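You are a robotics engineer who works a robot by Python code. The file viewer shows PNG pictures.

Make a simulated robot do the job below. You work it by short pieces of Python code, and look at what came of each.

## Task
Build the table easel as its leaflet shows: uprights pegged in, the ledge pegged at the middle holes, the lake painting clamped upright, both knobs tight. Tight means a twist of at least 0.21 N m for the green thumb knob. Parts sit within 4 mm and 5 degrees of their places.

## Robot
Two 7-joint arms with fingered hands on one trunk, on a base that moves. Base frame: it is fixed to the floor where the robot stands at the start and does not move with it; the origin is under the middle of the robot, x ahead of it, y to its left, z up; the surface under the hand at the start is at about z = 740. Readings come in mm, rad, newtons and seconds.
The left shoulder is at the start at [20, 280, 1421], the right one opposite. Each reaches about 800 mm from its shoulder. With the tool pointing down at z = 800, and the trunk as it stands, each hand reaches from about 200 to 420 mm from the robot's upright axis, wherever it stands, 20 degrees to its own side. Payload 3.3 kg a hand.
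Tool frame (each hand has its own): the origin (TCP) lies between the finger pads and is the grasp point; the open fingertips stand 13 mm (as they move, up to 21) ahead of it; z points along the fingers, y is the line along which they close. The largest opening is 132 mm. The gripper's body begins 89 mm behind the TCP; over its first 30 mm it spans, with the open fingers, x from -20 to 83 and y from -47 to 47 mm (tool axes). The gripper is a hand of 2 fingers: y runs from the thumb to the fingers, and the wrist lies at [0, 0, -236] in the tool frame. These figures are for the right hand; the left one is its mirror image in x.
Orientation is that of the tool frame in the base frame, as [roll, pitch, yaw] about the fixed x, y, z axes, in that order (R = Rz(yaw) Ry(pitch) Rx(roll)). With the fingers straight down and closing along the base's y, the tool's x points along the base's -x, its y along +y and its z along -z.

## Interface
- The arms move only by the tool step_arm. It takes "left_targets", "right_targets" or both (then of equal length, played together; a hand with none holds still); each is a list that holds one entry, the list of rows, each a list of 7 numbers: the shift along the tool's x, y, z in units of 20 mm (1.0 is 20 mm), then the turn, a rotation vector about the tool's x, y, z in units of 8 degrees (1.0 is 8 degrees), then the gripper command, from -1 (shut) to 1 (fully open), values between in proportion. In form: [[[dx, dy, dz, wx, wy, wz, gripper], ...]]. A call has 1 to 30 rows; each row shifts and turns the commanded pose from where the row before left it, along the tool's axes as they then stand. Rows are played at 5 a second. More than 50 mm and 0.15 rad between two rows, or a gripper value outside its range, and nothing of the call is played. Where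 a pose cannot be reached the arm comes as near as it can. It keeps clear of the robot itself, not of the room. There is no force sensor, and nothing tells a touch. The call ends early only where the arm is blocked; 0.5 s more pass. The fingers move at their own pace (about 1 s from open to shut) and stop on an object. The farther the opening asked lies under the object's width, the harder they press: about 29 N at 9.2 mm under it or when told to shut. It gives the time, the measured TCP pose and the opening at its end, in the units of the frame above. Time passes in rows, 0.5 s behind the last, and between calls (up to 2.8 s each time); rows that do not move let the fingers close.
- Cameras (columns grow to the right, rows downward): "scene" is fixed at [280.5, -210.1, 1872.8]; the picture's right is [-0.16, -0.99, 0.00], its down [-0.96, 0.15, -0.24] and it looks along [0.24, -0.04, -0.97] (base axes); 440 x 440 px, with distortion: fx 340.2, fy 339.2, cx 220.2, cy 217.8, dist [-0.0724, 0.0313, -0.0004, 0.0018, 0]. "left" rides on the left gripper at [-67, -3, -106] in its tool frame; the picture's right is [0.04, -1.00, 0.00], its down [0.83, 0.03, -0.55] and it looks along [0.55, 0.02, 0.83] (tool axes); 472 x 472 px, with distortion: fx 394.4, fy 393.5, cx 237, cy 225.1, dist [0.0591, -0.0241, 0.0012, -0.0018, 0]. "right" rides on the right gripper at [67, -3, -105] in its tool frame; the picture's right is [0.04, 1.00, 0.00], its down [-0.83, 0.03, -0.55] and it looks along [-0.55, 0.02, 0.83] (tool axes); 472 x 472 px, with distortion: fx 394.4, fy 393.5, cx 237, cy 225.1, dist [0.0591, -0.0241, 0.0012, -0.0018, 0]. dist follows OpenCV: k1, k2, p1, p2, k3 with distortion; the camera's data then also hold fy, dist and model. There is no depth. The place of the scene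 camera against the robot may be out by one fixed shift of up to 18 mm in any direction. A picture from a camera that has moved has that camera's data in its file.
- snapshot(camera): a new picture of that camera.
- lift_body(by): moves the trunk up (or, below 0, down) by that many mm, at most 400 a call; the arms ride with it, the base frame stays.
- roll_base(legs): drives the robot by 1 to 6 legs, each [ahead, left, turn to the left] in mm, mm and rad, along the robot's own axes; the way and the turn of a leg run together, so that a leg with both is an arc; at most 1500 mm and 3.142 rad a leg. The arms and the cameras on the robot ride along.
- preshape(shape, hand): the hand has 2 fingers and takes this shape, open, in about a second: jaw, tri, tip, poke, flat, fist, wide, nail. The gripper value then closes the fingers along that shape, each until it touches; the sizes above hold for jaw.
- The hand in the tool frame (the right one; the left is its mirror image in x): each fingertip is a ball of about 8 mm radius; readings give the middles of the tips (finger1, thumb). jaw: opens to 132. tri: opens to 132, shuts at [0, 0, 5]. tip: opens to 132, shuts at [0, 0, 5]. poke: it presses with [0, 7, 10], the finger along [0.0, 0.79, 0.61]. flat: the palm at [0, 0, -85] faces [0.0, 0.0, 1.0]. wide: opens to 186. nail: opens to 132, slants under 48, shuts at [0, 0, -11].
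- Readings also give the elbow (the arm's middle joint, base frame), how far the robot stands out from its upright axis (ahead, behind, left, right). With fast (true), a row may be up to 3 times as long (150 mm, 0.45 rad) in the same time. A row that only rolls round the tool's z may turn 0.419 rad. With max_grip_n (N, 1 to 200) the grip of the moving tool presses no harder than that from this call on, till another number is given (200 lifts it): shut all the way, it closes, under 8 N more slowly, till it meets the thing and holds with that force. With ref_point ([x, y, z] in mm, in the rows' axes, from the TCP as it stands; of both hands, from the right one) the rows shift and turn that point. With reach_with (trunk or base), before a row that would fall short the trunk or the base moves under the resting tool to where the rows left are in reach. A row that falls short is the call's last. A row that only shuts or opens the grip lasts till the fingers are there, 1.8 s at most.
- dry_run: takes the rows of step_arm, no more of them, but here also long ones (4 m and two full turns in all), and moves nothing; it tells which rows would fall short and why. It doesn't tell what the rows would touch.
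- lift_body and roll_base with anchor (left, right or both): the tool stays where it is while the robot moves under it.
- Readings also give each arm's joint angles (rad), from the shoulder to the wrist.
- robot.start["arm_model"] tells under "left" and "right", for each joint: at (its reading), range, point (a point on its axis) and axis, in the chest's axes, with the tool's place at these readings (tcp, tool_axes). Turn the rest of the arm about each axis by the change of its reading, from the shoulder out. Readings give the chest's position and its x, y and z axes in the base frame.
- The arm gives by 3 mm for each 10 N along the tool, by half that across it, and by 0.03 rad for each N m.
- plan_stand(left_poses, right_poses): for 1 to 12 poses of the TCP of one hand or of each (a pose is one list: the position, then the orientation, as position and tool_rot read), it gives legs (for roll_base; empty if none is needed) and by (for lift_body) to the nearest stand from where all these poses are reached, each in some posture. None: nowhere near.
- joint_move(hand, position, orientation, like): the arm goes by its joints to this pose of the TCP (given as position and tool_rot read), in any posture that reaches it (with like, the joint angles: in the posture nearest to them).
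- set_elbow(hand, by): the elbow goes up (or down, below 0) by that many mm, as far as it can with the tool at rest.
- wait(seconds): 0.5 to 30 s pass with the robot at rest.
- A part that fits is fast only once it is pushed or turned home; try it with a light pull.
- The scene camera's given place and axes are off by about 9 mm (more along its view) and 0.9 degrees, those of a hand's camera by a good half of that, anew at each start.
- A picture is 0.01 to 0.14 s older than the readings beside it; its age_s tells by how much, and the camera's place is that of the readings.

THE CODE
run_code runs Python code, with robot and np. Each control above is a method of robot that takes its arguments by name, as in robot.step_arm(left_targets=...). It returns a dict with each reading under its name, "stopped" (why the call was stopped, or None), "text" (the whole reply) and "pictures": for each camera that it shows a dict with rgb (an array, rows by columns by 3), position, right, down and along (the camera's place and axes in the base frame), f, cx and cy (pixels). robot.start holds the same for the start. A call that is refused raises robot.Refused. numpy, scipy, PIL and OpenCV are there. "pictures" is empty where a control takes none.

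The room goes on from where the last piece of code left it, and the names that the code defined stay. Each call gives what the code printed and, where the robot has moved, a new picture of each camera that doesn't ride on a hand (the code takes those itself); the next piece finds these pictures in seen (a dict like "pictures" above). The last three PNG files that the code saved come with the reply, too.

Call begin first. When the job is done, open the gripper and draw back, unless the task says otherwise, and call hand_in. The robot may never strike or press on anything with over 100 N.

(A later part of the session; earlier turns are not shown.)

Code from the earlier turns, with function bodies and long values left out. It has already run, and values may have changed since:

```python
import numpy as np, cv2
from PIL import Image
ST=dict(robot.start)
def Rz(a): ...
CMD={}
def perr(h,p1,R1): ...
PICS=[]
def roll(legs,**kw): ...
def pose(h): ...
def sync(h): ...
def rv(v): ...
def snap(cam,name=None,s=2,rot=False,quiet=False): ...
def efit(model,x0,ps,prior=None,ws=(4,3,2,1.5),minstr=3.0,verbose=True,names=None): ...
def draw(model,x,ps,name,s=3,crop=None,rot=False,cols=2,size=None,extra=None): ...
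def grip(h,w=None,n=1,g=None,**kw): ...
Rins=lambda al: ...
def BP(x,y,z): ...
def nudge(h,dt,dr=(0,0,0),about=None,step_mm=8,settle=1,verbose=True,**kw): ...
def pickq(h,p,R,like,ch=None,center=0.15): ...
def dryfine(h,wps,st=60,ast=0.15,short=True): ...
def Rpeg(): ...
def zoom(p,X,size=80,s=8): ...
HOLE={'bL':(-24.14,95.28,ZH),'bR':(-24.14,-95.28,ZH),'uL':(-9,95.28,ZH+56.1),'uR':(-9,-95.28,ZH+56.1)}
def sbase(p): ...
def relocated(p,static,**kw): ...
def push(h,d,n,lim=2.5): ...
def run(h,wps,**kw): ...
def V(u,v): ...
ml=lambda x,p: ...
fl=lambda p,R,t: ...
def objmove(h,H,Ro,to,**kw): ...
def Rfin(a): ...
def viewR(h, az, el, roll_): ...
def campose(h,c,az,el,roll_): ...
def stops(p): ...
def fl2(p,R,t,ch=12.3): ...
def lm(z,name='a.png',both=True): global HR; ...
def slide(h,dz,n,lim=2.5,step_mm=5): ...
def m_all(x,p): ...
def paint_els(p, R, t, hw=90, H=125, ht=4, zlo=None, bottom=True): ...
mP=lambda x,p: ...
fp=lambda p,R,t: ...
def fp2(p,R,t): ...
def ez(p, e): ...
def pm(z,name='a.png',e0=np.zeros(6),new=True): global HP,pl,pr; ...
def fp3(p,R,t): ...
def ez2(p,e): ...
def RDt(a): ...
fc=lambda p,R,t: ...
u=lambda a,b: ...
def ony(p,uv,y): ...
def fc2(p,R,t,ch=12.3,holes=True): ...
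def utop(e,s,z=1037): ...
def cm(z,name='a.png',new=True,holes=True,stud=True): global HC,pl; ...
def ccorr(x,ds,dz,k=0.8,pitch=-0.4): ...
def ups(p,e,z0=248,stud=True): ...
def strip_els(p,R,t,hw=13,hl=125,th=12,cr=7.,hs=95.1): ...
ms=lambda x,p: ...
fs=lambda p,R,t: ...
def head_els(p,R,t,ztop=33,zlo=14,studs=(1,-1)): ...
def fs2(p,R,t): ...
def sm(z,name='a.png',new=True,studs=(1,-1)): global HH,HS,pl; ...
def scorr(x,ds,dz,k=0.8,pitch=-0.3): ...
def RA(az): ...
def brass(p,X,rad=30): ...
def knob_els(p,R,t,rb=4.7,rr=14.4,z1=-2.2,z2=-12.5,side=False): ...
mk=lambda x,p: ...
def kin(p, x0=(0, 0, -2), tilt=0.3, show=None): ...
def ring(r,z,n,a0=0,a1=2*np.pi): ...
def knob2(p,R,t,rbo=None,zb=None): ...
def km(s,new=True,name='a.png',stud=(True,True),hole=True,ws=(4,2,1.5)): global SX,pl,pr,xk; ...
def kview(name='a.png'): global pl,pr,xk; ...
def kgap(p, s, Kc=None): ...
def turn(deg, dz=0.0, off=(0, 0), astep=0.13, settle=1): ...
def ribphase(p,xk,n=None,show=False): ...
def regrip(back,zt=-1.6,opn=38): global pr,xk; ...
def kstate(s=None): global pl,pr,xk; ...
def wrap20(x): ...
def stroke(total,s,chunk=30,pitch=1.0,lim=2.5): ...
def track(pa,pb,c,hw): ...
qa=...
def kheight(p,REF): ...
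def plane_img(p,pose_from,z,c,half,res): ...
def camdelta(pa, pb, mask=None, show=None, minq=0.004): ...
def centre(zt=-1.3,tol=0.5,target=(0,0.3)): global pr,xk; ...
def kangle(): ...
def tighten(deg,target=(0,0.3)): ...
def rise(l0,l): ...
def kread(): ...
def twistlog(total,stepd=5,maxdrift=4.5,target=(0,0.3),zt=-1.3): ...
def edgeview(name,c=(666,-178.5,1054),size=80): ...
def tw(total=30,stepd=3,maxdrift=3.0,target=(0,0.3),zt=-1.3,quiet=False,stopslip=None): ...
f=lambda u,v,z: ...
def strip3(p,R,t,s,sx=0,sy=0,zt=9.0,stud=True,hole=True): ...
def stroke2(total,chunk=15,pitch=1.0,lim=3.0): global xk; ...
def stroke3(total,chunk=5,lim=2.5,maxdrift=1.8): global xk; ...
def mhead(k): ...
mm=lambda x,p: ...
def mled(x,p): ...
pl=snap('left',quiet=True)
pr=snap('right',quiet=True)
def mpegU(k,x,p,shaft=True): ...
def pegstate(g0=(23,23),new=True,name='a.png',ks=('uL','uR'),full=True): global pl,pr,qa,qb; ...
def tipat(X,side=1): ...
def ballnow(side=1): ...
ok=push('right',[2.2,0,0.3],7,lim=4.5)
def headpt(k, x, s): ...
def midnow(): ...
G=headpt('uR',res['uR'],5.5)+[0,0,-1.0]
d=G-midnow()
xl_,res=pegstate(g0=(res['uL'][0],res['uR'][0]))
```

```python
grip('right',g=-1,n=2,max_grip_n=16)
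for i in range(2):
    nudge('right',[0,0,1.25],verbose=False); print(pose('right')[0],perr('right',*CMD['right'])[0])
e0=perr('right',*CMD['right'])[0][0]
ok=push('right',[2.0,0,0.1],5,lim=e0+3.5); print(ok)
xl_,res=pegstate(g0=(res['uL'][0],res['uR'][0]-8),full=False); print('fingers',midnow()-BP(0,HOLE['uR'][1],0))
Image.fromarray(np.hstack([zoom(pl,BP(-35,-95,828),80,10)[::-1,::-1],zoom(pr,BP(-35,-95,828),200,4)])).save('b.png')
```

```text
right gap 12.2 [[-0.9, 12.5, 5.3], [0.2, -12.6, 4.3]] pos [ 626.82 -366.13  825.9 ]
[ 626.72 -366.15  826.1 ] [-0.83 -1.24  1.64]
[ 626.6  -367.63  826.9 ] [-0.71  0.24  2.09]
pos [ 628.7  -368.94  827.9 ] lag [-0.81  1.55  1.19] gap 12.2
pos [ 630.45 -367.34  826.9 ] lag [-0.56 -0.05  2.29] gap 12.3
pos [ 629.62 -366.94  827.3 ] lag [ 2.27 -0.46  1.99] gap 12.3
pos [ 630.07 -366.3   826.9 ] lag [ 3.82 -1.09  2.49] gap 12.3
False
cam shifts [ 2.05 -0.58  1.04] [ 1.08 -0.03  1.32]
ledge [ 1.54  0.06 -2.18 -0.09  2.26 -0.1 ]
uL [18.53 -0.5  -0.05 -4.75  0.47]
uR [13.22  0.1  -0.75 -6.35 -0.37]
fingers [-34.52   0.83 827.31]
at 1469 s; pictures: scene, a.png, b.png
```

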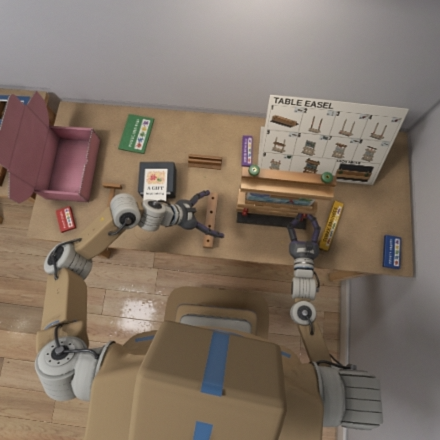

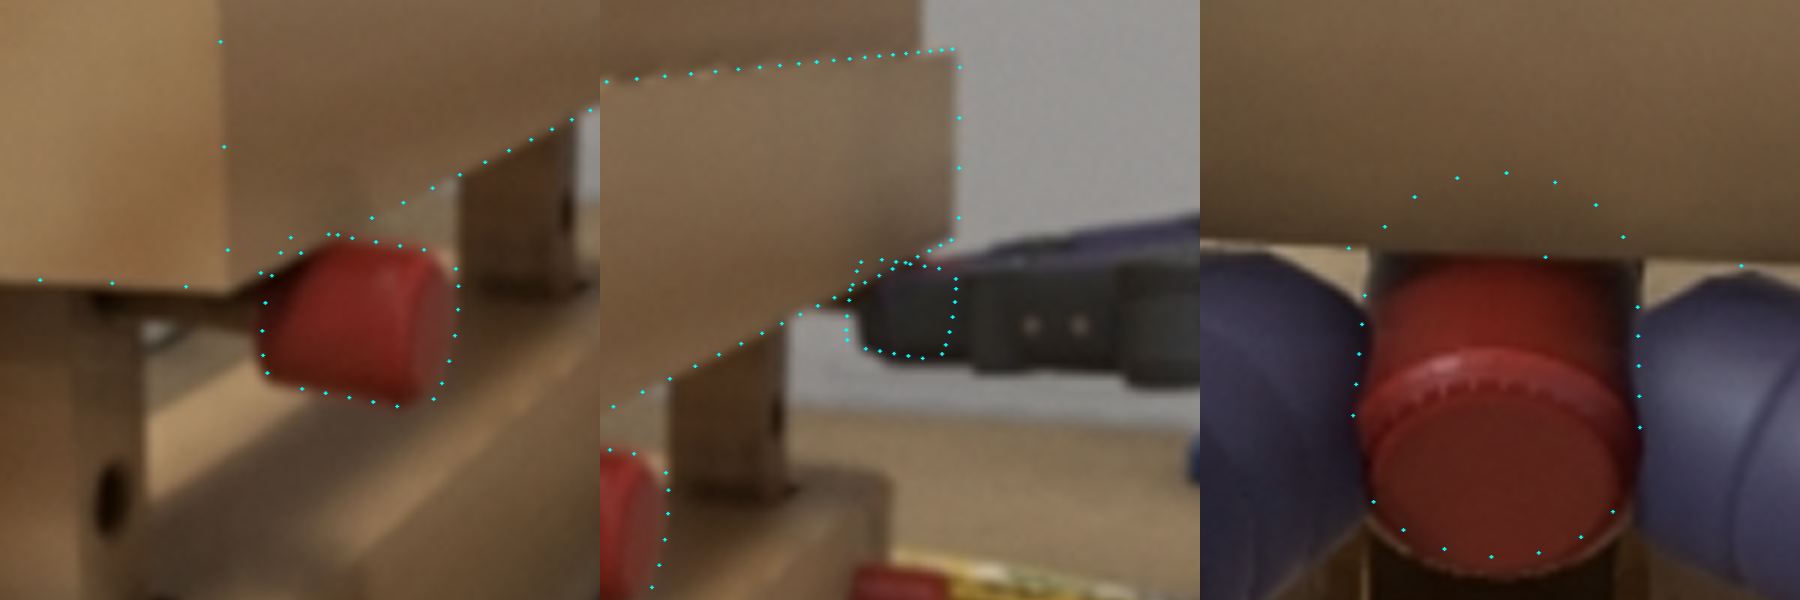

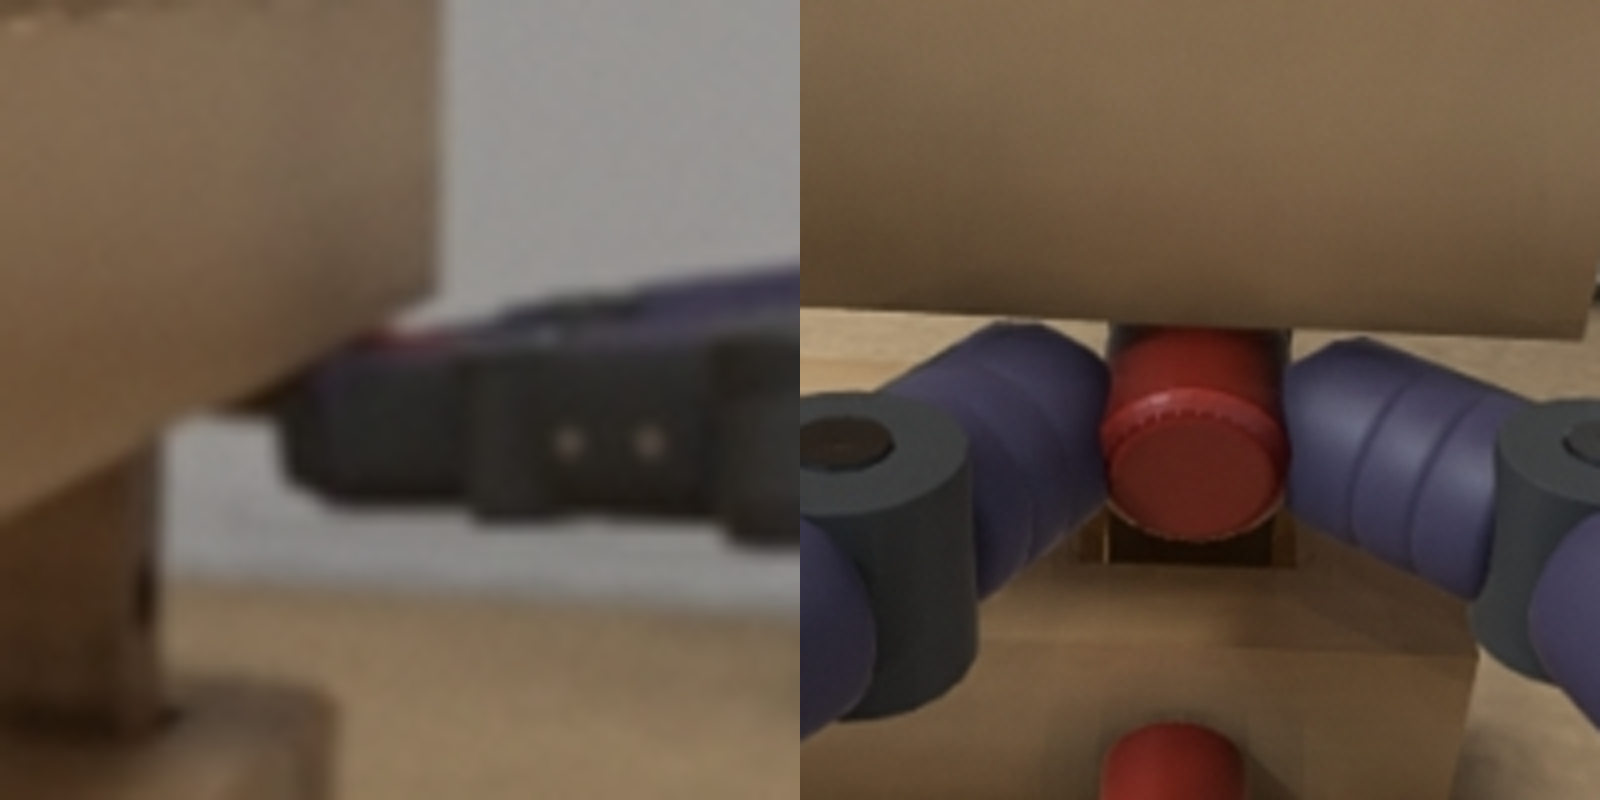

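```python
nudge('right',[-3.0,0,-1.0],verbose=False); nudge('right',[-1.0,0,-0.8],verbose=False)
grip('right',32,n=2); sync('right'); nudge('right',[-45,0,2],step_mm=15)
xl_,res=pegstate(g0=(20,18))
# left hand: pinch on the ledge's left end, from the left, pitched down, camera underneath
def Rend(pitch,side=1):
    z=np.array([0,-side*np.cos(np.radians(pitch)),-np.sin(np.radians(pitch))]); up=np.array([0,-side*np.sin(np.radians(pitch)),np.cos(np.radians(pitch))])
    x=up if side>0 else -up   # left camera sits at -x, right camera at +x
    return Rz(0.11)@np.c_[x,np.cross(z,x),z]
print(Rend(45),pose('left')[1])
E0=BP(-9.5,114,853); RE=Rend(45); pE=E0-RE@[0,0,5]
print(pE,dryfine('left',[(pE+[-15,60,45],RE),(pE+[0,25,15],RE),(pE,RE),(pE+[0,0,8],RE)],st=30))
pickq('left',pE,RE,ST['left_joint angles'])
for yaw in (0,15,25):
    R=Rz(yaw)@Rins(5); print(yaw,dryfine('right',[(np.array([570,-200,830.]),R),(np.array([636,-177,827.]),R)],st=30))
```

```text
right gap 32.2 [[0.8, 23.5, 5.6], [0.3, -24.2, 5.2]] pos [ 630.39 -366.32  828.3 ]
right at [ 584.2  -367.25  829.8 ] err [1.19 0.93 0.5 ] [ 0.02 -0.06 -0.  ] gap 32.2 elb [ 100. -448.  913.] t 1472.9
cam shifts [ 8.25 -0.86 -6.89] [1.15 0.17 1.23]
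ledge [-0.63  0.17 -2.79 -0.1   1.85 -0.13]
uL [19.61 -0.43 -0.2  -6.66  0.1 ]
uR [17.16 -0.76 -0.34 -5.67  1.76]
[[ 0.   -1.    0.  ]
 [-0.71 -0.   -0.71]
 [ 0.71  0.   -0.71]] [[ 0.29 -0.92  0.27]
 [-0.63 -0.4  -0.67]
 [ 0.72  0.03 -0.69]]
[ 661.08 -154.91  856.54] [3, 5, 6, 7] every row is in reach
q [ 1.44 -0.05 -1.94  0.62 -0.55  0.72 -0.53] err 0.0 margin 0.35 elbow [ 454.  126. 1138.]
0 [6, 9] every row is in reach
15 [6, 9] every row is in reach
25 [6, 9] every row is in reach
at 1473 s; pictures: scene, a.png
```

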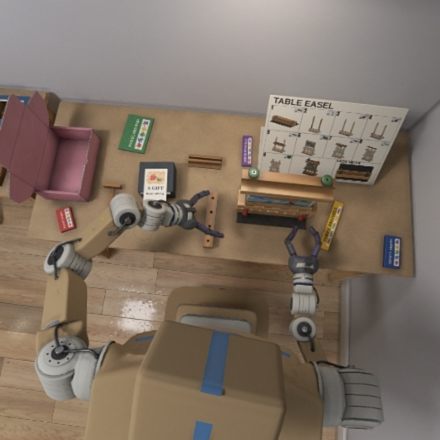

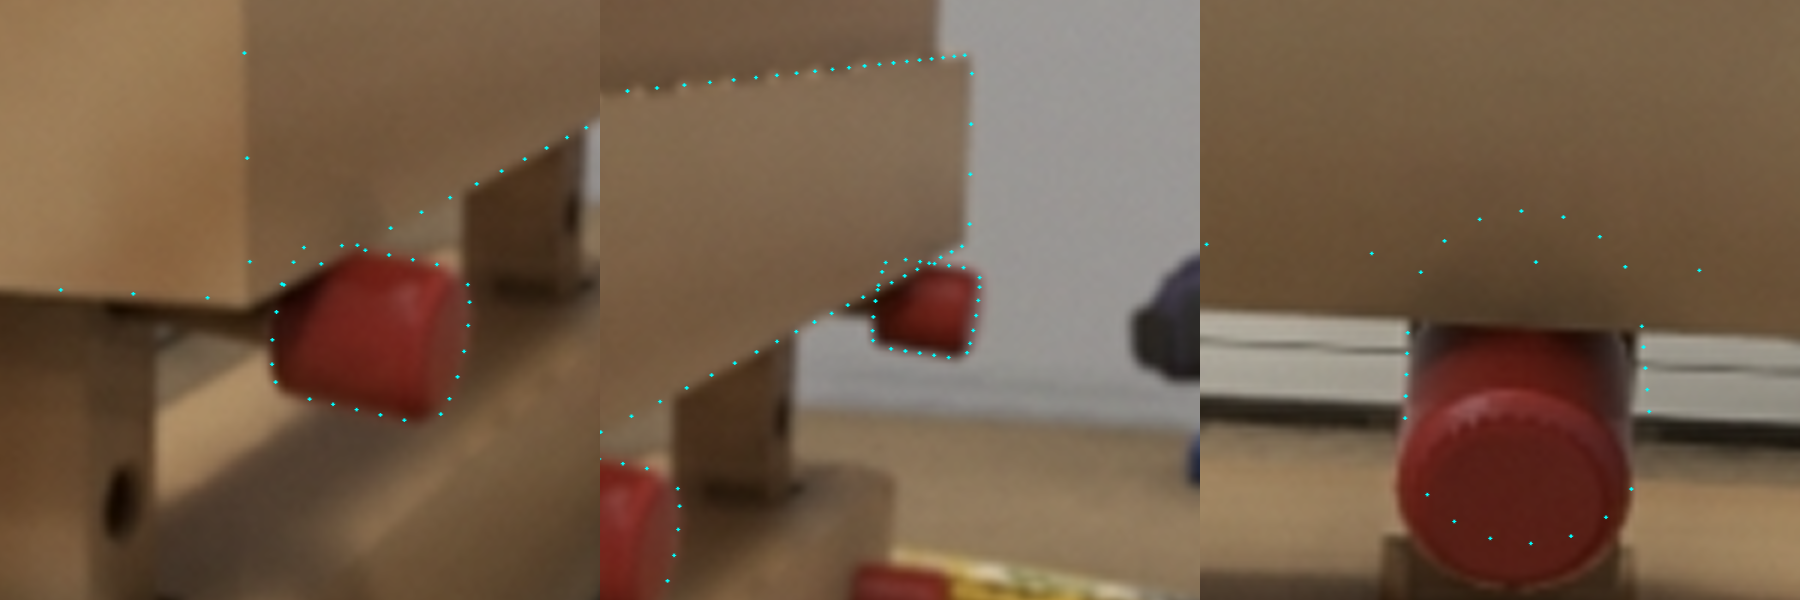

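```python
RPL=Rz(15)@Rins(5)
run('right',[(np.array([535,-330,835.]),RPL)])
roll([[42,22,0]]); sync('left'); sync('right')
grip('right',g=-1,n=1,max_grip_n=10)
run('right',[(np.array([585,-194,828.]),RPL)])
grip('left',76,n=1)
run('left',[(pE+[-5,60,30],RE),(pE+[0,30,15],RE)],step_mm=25,settle=1)
pl=snap('left',quiet=True); pr=snap('right',quiet=True)
Image.fromarray(np.hstack([cv2.resize(pl['rgb'][::-1,::-1],None,fx=2,fy=2,interpolation=cv2.INTER_CUBIC),cv2.resize(pr['rgb'],None,fx=2,fy=2,interpolation=cv2.INTER_CUBIC)])).save('a.png')
```

```text
right at [ 533.48 -329.15  831.9 ] err [ 1.52 -0.85  3.1 ] [-0.24  0.03  0.18] gap 32.3 elb [  75. -501.  939.] t 1474.0
[-0.442, 0.396, -0.421, 1.937, 0.29, 0.094, 1.763]
base T (array([188.03, -91.19]), np.float64(0.7052382397817496)) stands out [540.0, 291.0, 465.0, 451.0]
right gap 0.1 [[-0.4, 6.1, 5.7], [0.1, -5.0, 4.1]] pos [ 576.07 -307.14  833.3 ]
right at [ 583.94 -195.21  828.3 ] err [ 1.06  1.21 -0.3 ] [-0.17  0.04  0.06] gap 0.1 elb [ 132. -387.  911.] t 1479.1
[-0.349, 0.103, -0.595, 1.813, 0.346, 0.077, 1.497]
left gap 77.2 [[0.5, 45.1, 5.0], [0.3, -48.3, 5.2]] pos [645.74 -49.8  848.8 ]
left at [ 661.76 -124.9   870.8 ] err [-0.68 -0.01  0.74] [ 0.21  0.06 -0.02] gap 76.8 elb [ 488.  199. 1093.] t 1483.0
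[1.204, 0.131, -1.121, 0.953, -1.145, 0.079, -0.948]
at 1483 s; pictures: scene, a.png
```

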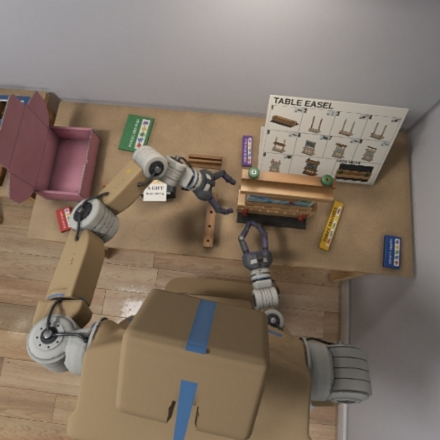

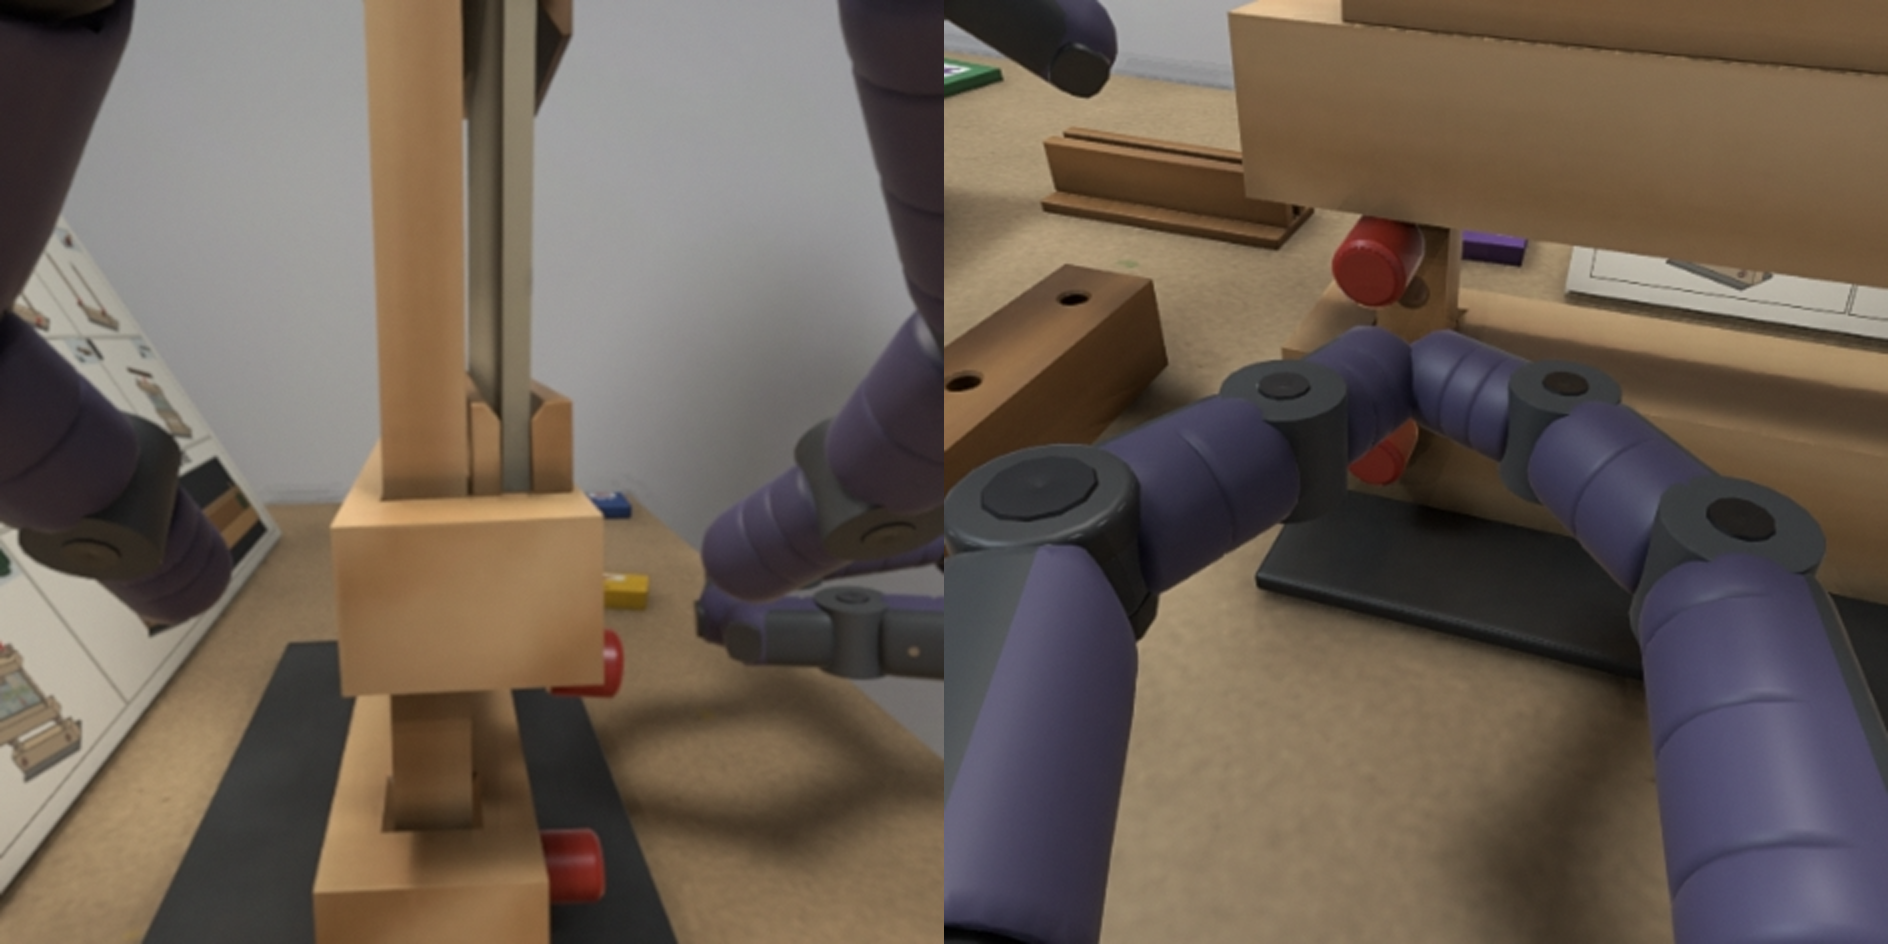

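```python
run('left',[(pE+[0,0,2],RE)],step_mm=8,settle=1,gain=0.0)
grip('left',g=-1,n=3,max_grip_n=22)
def ledgeR(x0=(-1,0,-2.7,0,1.5,0),show=None):
    global pr,qa
    pr=snap('right',quiet=True); qa=relocated(pr,sbase)
    x=efit(mled,np.array(x0,float),[qa],prior=[1,1,4,1.5,1,0.4],ws=(6,4,2,1.5),verbose=False)
    if show: draw(lambda x,p:mled(x,p)+sbase(p),x,[qa],show,s=2,cols=1)
    print('cam shift',qa['position']-pr['position'],'ledge',x,'left side z %.1f right side z %.1f'%(x[2]+95*np.radians(x[3]),x[2]-95*np.radians(x[3]))); return x
x=ledgeR(); eL0=perr('left',*CMD['left'])[0]; print(eL0)
for i in range(3):
    nudge('left',[0,0,1.5],verbose=False); e=perr('left',*CMD['left'])[0]; print(pose('left')[0],e); x=ledgeR(x,'a.png')
    if e[2]-eL0[2]>3: break
```

```text
left at [ 660.5  -154.19  858.7 ] err [ 0.58 -0.71 -0.16] [ 0.09  0.06 -0.02] gap 76.8 elb [ 488.  173. 1096.] t 1484.7
[1.211, 0.03, -1.164, 0.833, -1.093, 0.089, -0.97]
left gap 45.7 [[0.3, 30.9, 5.2], [-0.1, -29.7, 3.9]] pos [ 660.24 -154.37  858.3 ]
cam shift [1.52 0.29 0.67] ledge [-1.54 -0.   -2.72 -0.13  2.04  0.01] left side z -2.9 right side z -2.5
[ 0.85 -0.54  0.24]
[ 660.36 -154.44  858.7 ] [ 0.72 -0.47  1.34]
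cam shift [1.5  0.18 0.7 ] ledge [-1.37 -0.73 -2.77 -0.11  2.22 -0.08] left side z -2.9 right side z -2.6
[ 662.03 -154.1   859.7 ] [-0.95 -0.81  1.84]
cam shift [1.46 0.37 0.6 ] ledge [-1.07 -0.73 -2.64  0.21  2.64  0.02] left side z -2.3 right side z -3.0
[ 659.78 -155.    861.6 ] [1.3  0.1  1.44]
cam shift [1.6  0.37 0.59] ledge [-0.58 -0.98 -2.58  0.6   3.04  0.13] left side z -1.6 right side z -3.6
at 1488 s; pictures: scene, a.png
```

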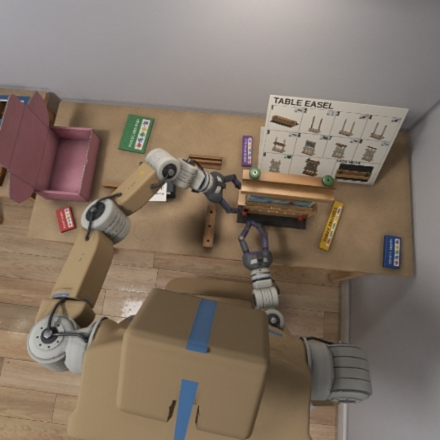

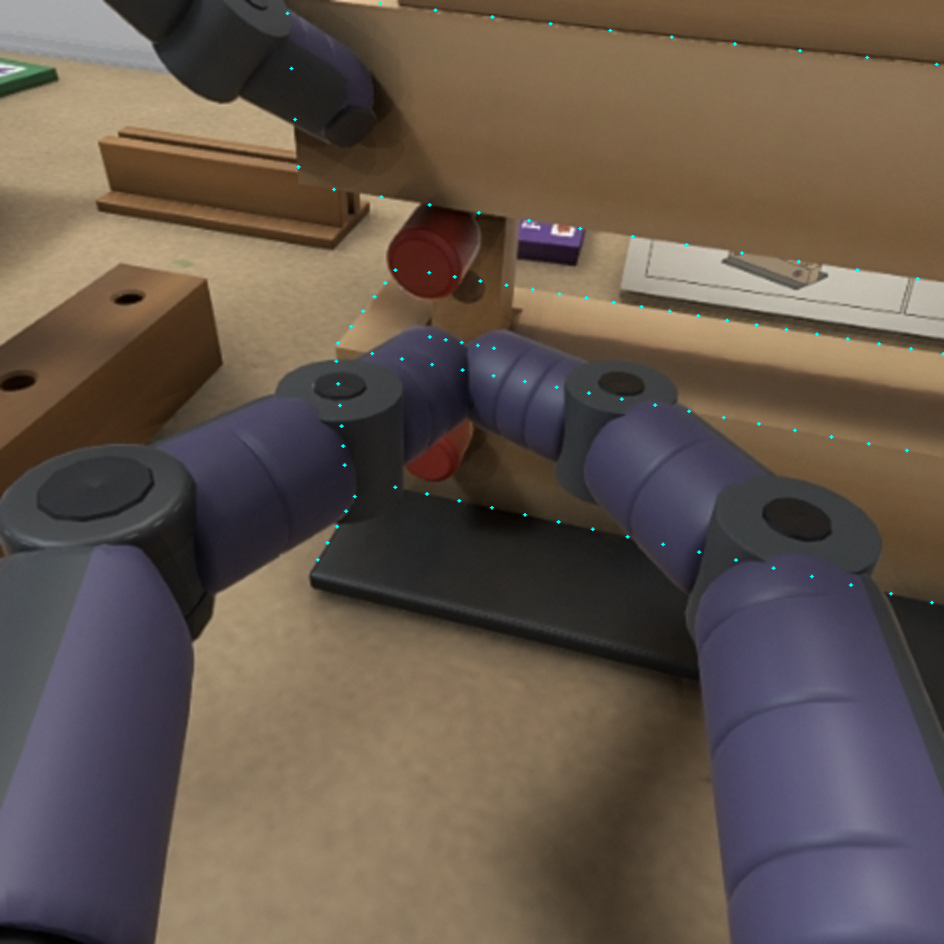

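```python
pr0=PICS[-4]; prs=[pr0,pr]
for i in range(2):
    nudge('left',[0,0,1.2],verbose=False); e=perr('left',*CMD['left'])[0]; print(pose('left')[0],e); x=ledgeR(x); prs.append(pr)
    if e[2]-eL0[2]>2.8: break
pl=snap('left','b.png',rot=True)
Image.fromarray(np.hstack([cv2.resize(p['rgb'][70:300,140:270],None,fx=3.6,fy=3.6,interpolation=cv2.INTER_CUBIC) for p in prs])).save('a.png')
```

```text
[ 660.74 -155.89  862.  ] [0.34 0.98 2.24]
cam shift [1.56 0.39 0.64] ledge [-0.57  0.05 -1.84  0.77  2.76  0.14] left side z -0.6 right side z -3.1
[ 660.89 -156.06  862.4 ] [0.19 1.15 3.04]
cam shift [1.48 0.38 0.61] ledge [-0.48 -0.08 -1.72  0.82  2.57  0.14] left side z -0.4 right side z -3.1
pic 914 left [664.77 -36.47 895.92]
at 1490 s; pictures: scene, b.png, a.png
```

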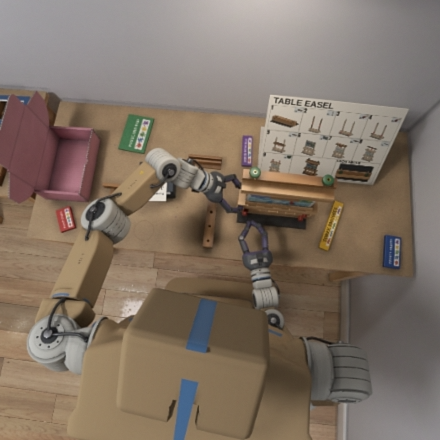

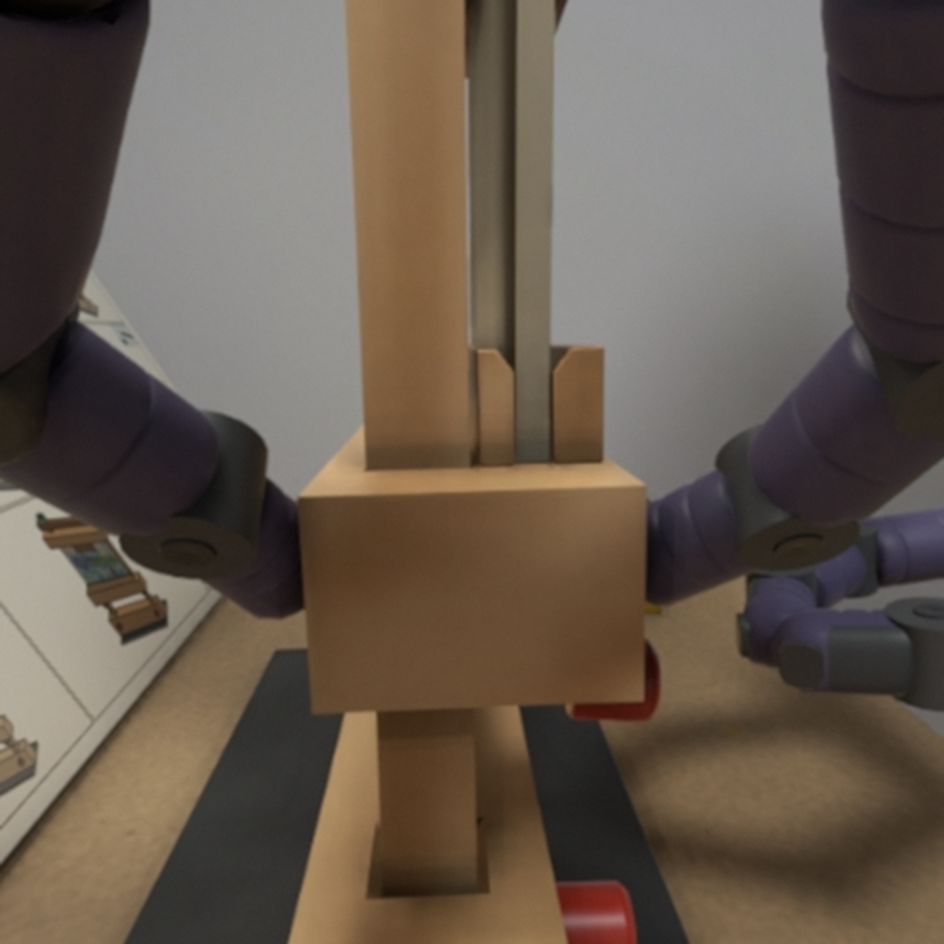

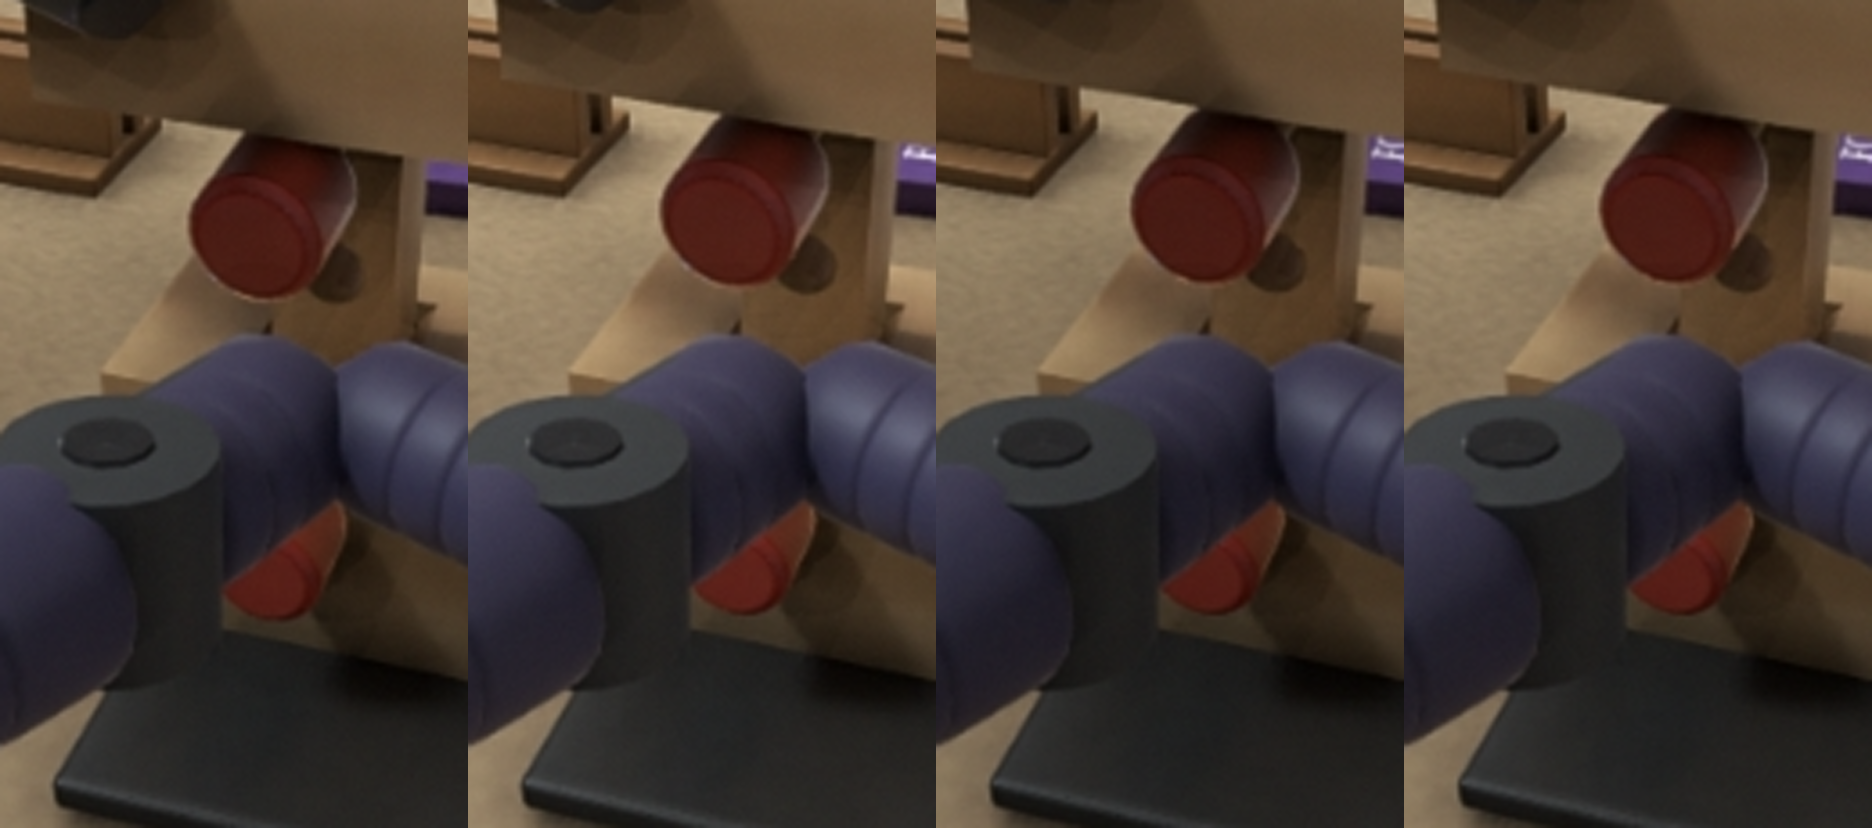

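```python
nudge('left',[0,0,-0.8],verbose=False)
pl=snap('left',quiet=True); pr=snap('right',quiet=True); qa=relocated(pr,sbase)
def fithead(k,g,ps,z0=0,name=None,ne=3):
    m=lambda x,p: mpegU(k,x,p)[:ne]
    x=efit(m,[g,0,z0,-5,0],ps,prior=[2,1,1,1.5,1.5],verbose=False); print(k,x,'face',headpt(k,x,0)-BP(0,HOLE[k][1],0))
    if name: draw(m,x,ps,name,s=6,cols=len(ps),crop=BP(-30,HOLE[k][1],828),size=120)
    return x
xh=fithead('uL',19.6,[qa],z0=1,name='b.png')
F=headpt('uL',xh,0)
def ballp(side):
    t,R=pr['tcp']; return t+qa['position']-pr['position']+R@[0,side*7.0,5]
d=F+[-8.3-7,0,-1.0]-ballp(-1); print(d)
nudge('right',d,step_mm=6)
pl=snap('left',quiet=True); pr=snap('right',quiet=True); qa=relocated(pr,sbase); print(ballp(-1)-F)
Image.fromarray(np.hstack([zoom(pl,F,200,4)[::-1,::-1],zoom(pr,F,200,4)])).save('a.png')
```

```text
uL [21.27 -0.98  1.69 -3.35 -0.42] face [-46.21  -0.8  829.88]
[19.9   9.84  1.  ]
right at [ 604.98 -185.2   829.5 ] err [-0.4   0.68 -0.41] [-0.16  0.08  0.1 ] gap 0.1 elb [ 146. -378.  909.] t 1492.1
[-15.2    1.44  -0.47]
at 1492 s; pictures: scene, b.png, a.png
```

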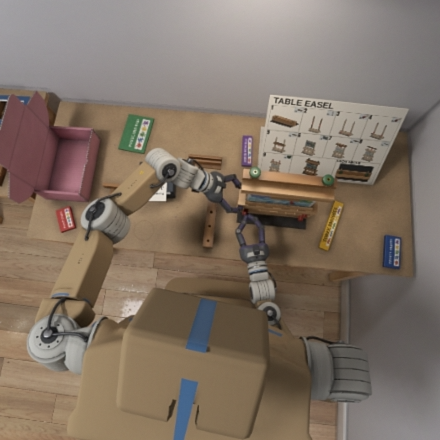

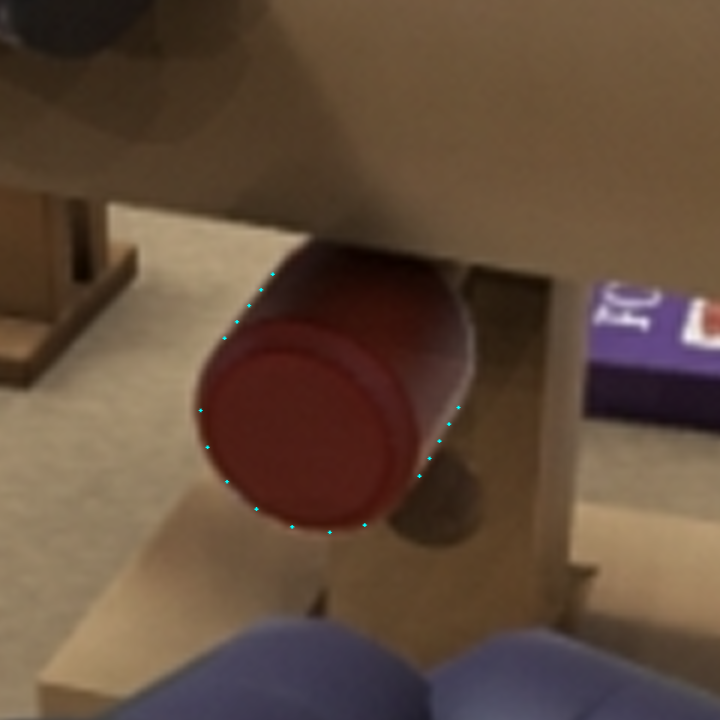

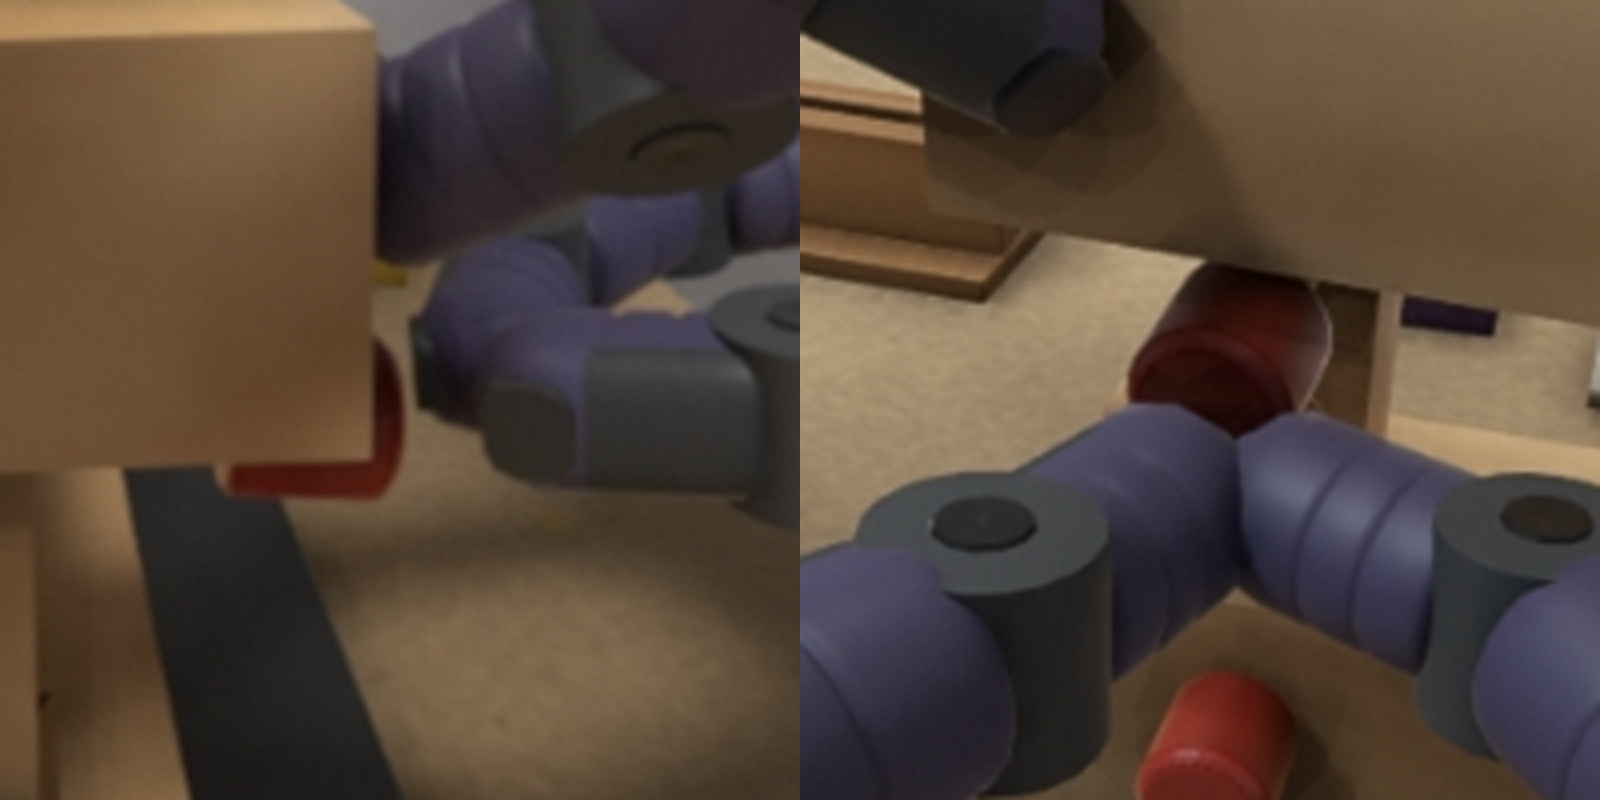

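```python
nudge('right',[3,-2.3,-0.5],verbose=False); e0=perr('right',*CMD['right'])[0][0]; print(e0)
ok=push('right',[2.0,0,0.1],13,lim=2.0); print(ok)
pl=snap('left',quiet=True); x=ledgeR(x); print('ball',ballp(-1)-BP(0,HOLE['uL'][1],0))
Image.fromarray(np.hstack([zoom(pl,F+[15,0,0],200,4)[::-1,::-1],zoom(pr,F+[15,0,0],200,4)])).save('a.png')
```

```text
-0.24542953967090853
pos [ 610.92 -186.94  829.2 ] lag [-1.34  0.12 -0.51] gap 0.1
pos [ 613.35 -186.72  829.1 ] lag [-1.77 -0.1  -0.31] gap 0.1
pos [ 614.72 -188.01  829.1 ] lag [-1.14  1.19 -0.21] gap 0.1
pos [ 617.02 -186.16  829.8 ] lag [-1.45 -0.66 -0.81] gap 0.1
pos [ 618.69 -187.37  829.7 ] lag [-1.11  0.55 -0.61] gap 0.1
pos [ 621.06 -186.95  829.4 ] lag [-1.48  0.13 -0.21] gap 0.1
pos [ 623.27 -187.1   829.6 ] lag [-1.69  0.27 -0.31] gap 0.1
pos [ 624.49 -187.81  828.9 ] lag [-0.92  0.99  0.49] gap 0.1
pos [ 626.89 -187.48  830.2 ] lag [-1.31  0.66 -0.71] gap 0.1
pos [ 628.42 -187.39  830.3 ] lag [-0.84  0.57 -0.71] gap 0.1
pos [ 630.62 -185.57  830.6 ] lag [-1.05 -1.26 -0.91] gap 0.1
pos [ 632.49 -187.55  829.4 ] lag [-0.92  0.73  0.39] gap 0.1
pos [ 633.14 -186.87  830.4 ] lag [ 0.44  0.05 -0.51] gap 0.1
True
cam shift [ 0.7  -0.32  0.25] ledge [-1.12 -1.71  0.14  0.93  1.47  0.1 ] left side z 1.7 right side z -1.4
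ball [-33.76  -2.   830.23]
at 1501 s; pictures: scene, a.png
```

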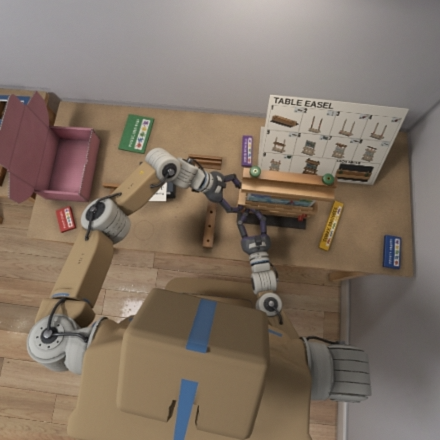

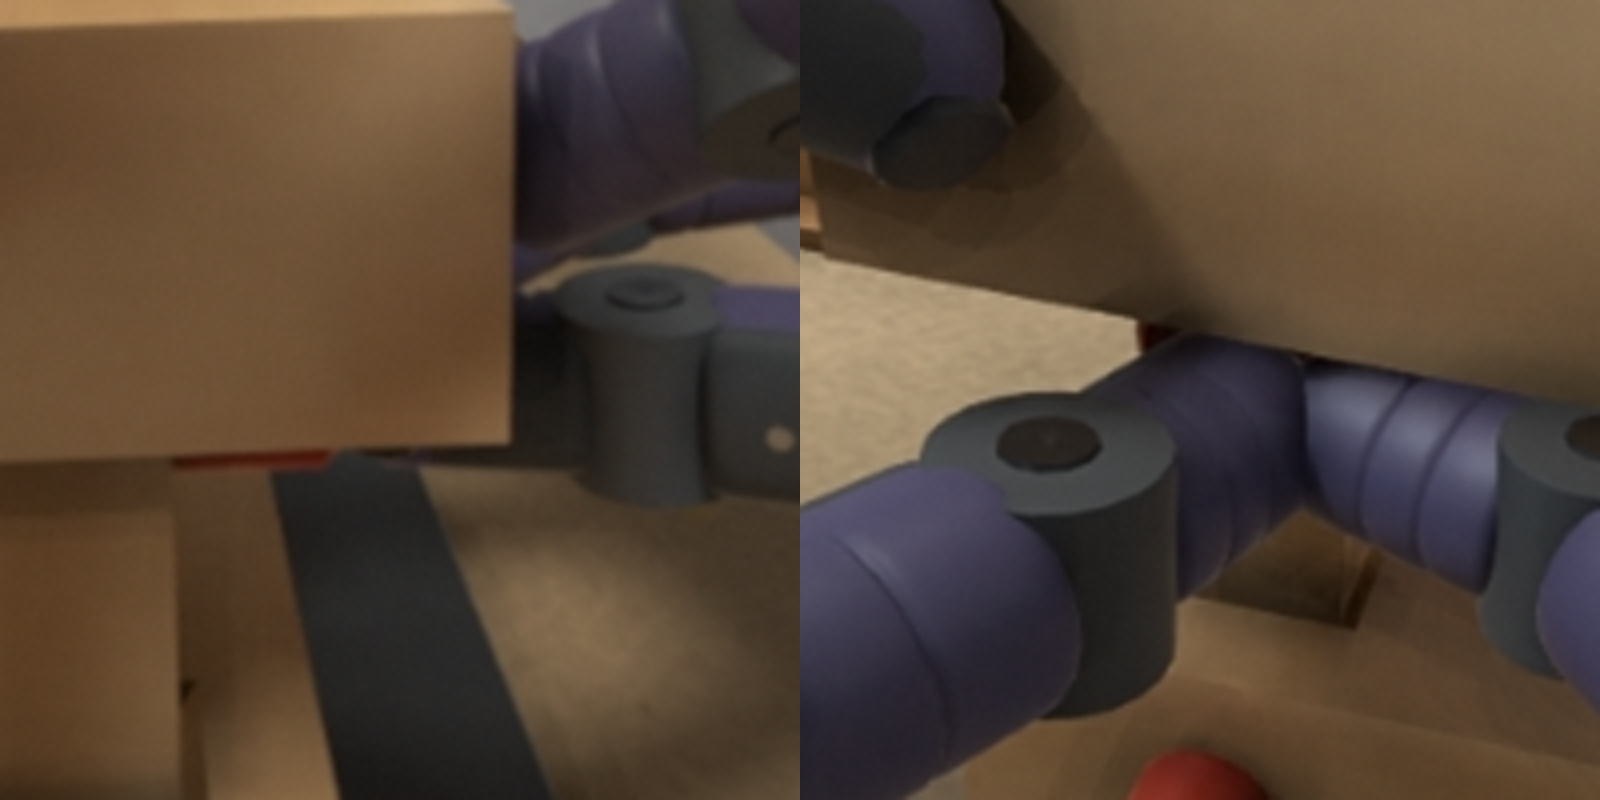

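```python
nudge('right',[-8,0,-0.5],step_mm=4,verbose=False); sync('right')
RPR=Rz(0.11)@Rins(5)
run('right',[(np.array([590,-200,829.]),RPL),(np.array([585,-361,828.]),RPR)],settle=1)
x=ledgeR((-1,0,-0.5,0.9,1.5,0),show='a.png')
xh=fithead('uR',17.2,[qa],z0=0,name='b.png')
```

```text
right at [ 583.65 -362.43  828.4 ] err [ 1.35  1.43 -0.4 ] [-0.01  0.2  -0.23] gap 0.1 elb [ 107. -438.  932.] t 1504.9
[-0.469, 0.255, -0.358, 1.911, 0.435, 0.094, 1.696]
cam shift [1.4  0.5  0.24] ledge [-1.35 -1.03 -0.25  1.14  1.34  0.19] left side z 1.6 right side z -2.1
uR [19.15  0.64  0.85 -3.86  0.94] face [-44.06  -0.02 828.86]
at 1505 s; pictures: scene, a.png, b.png
```

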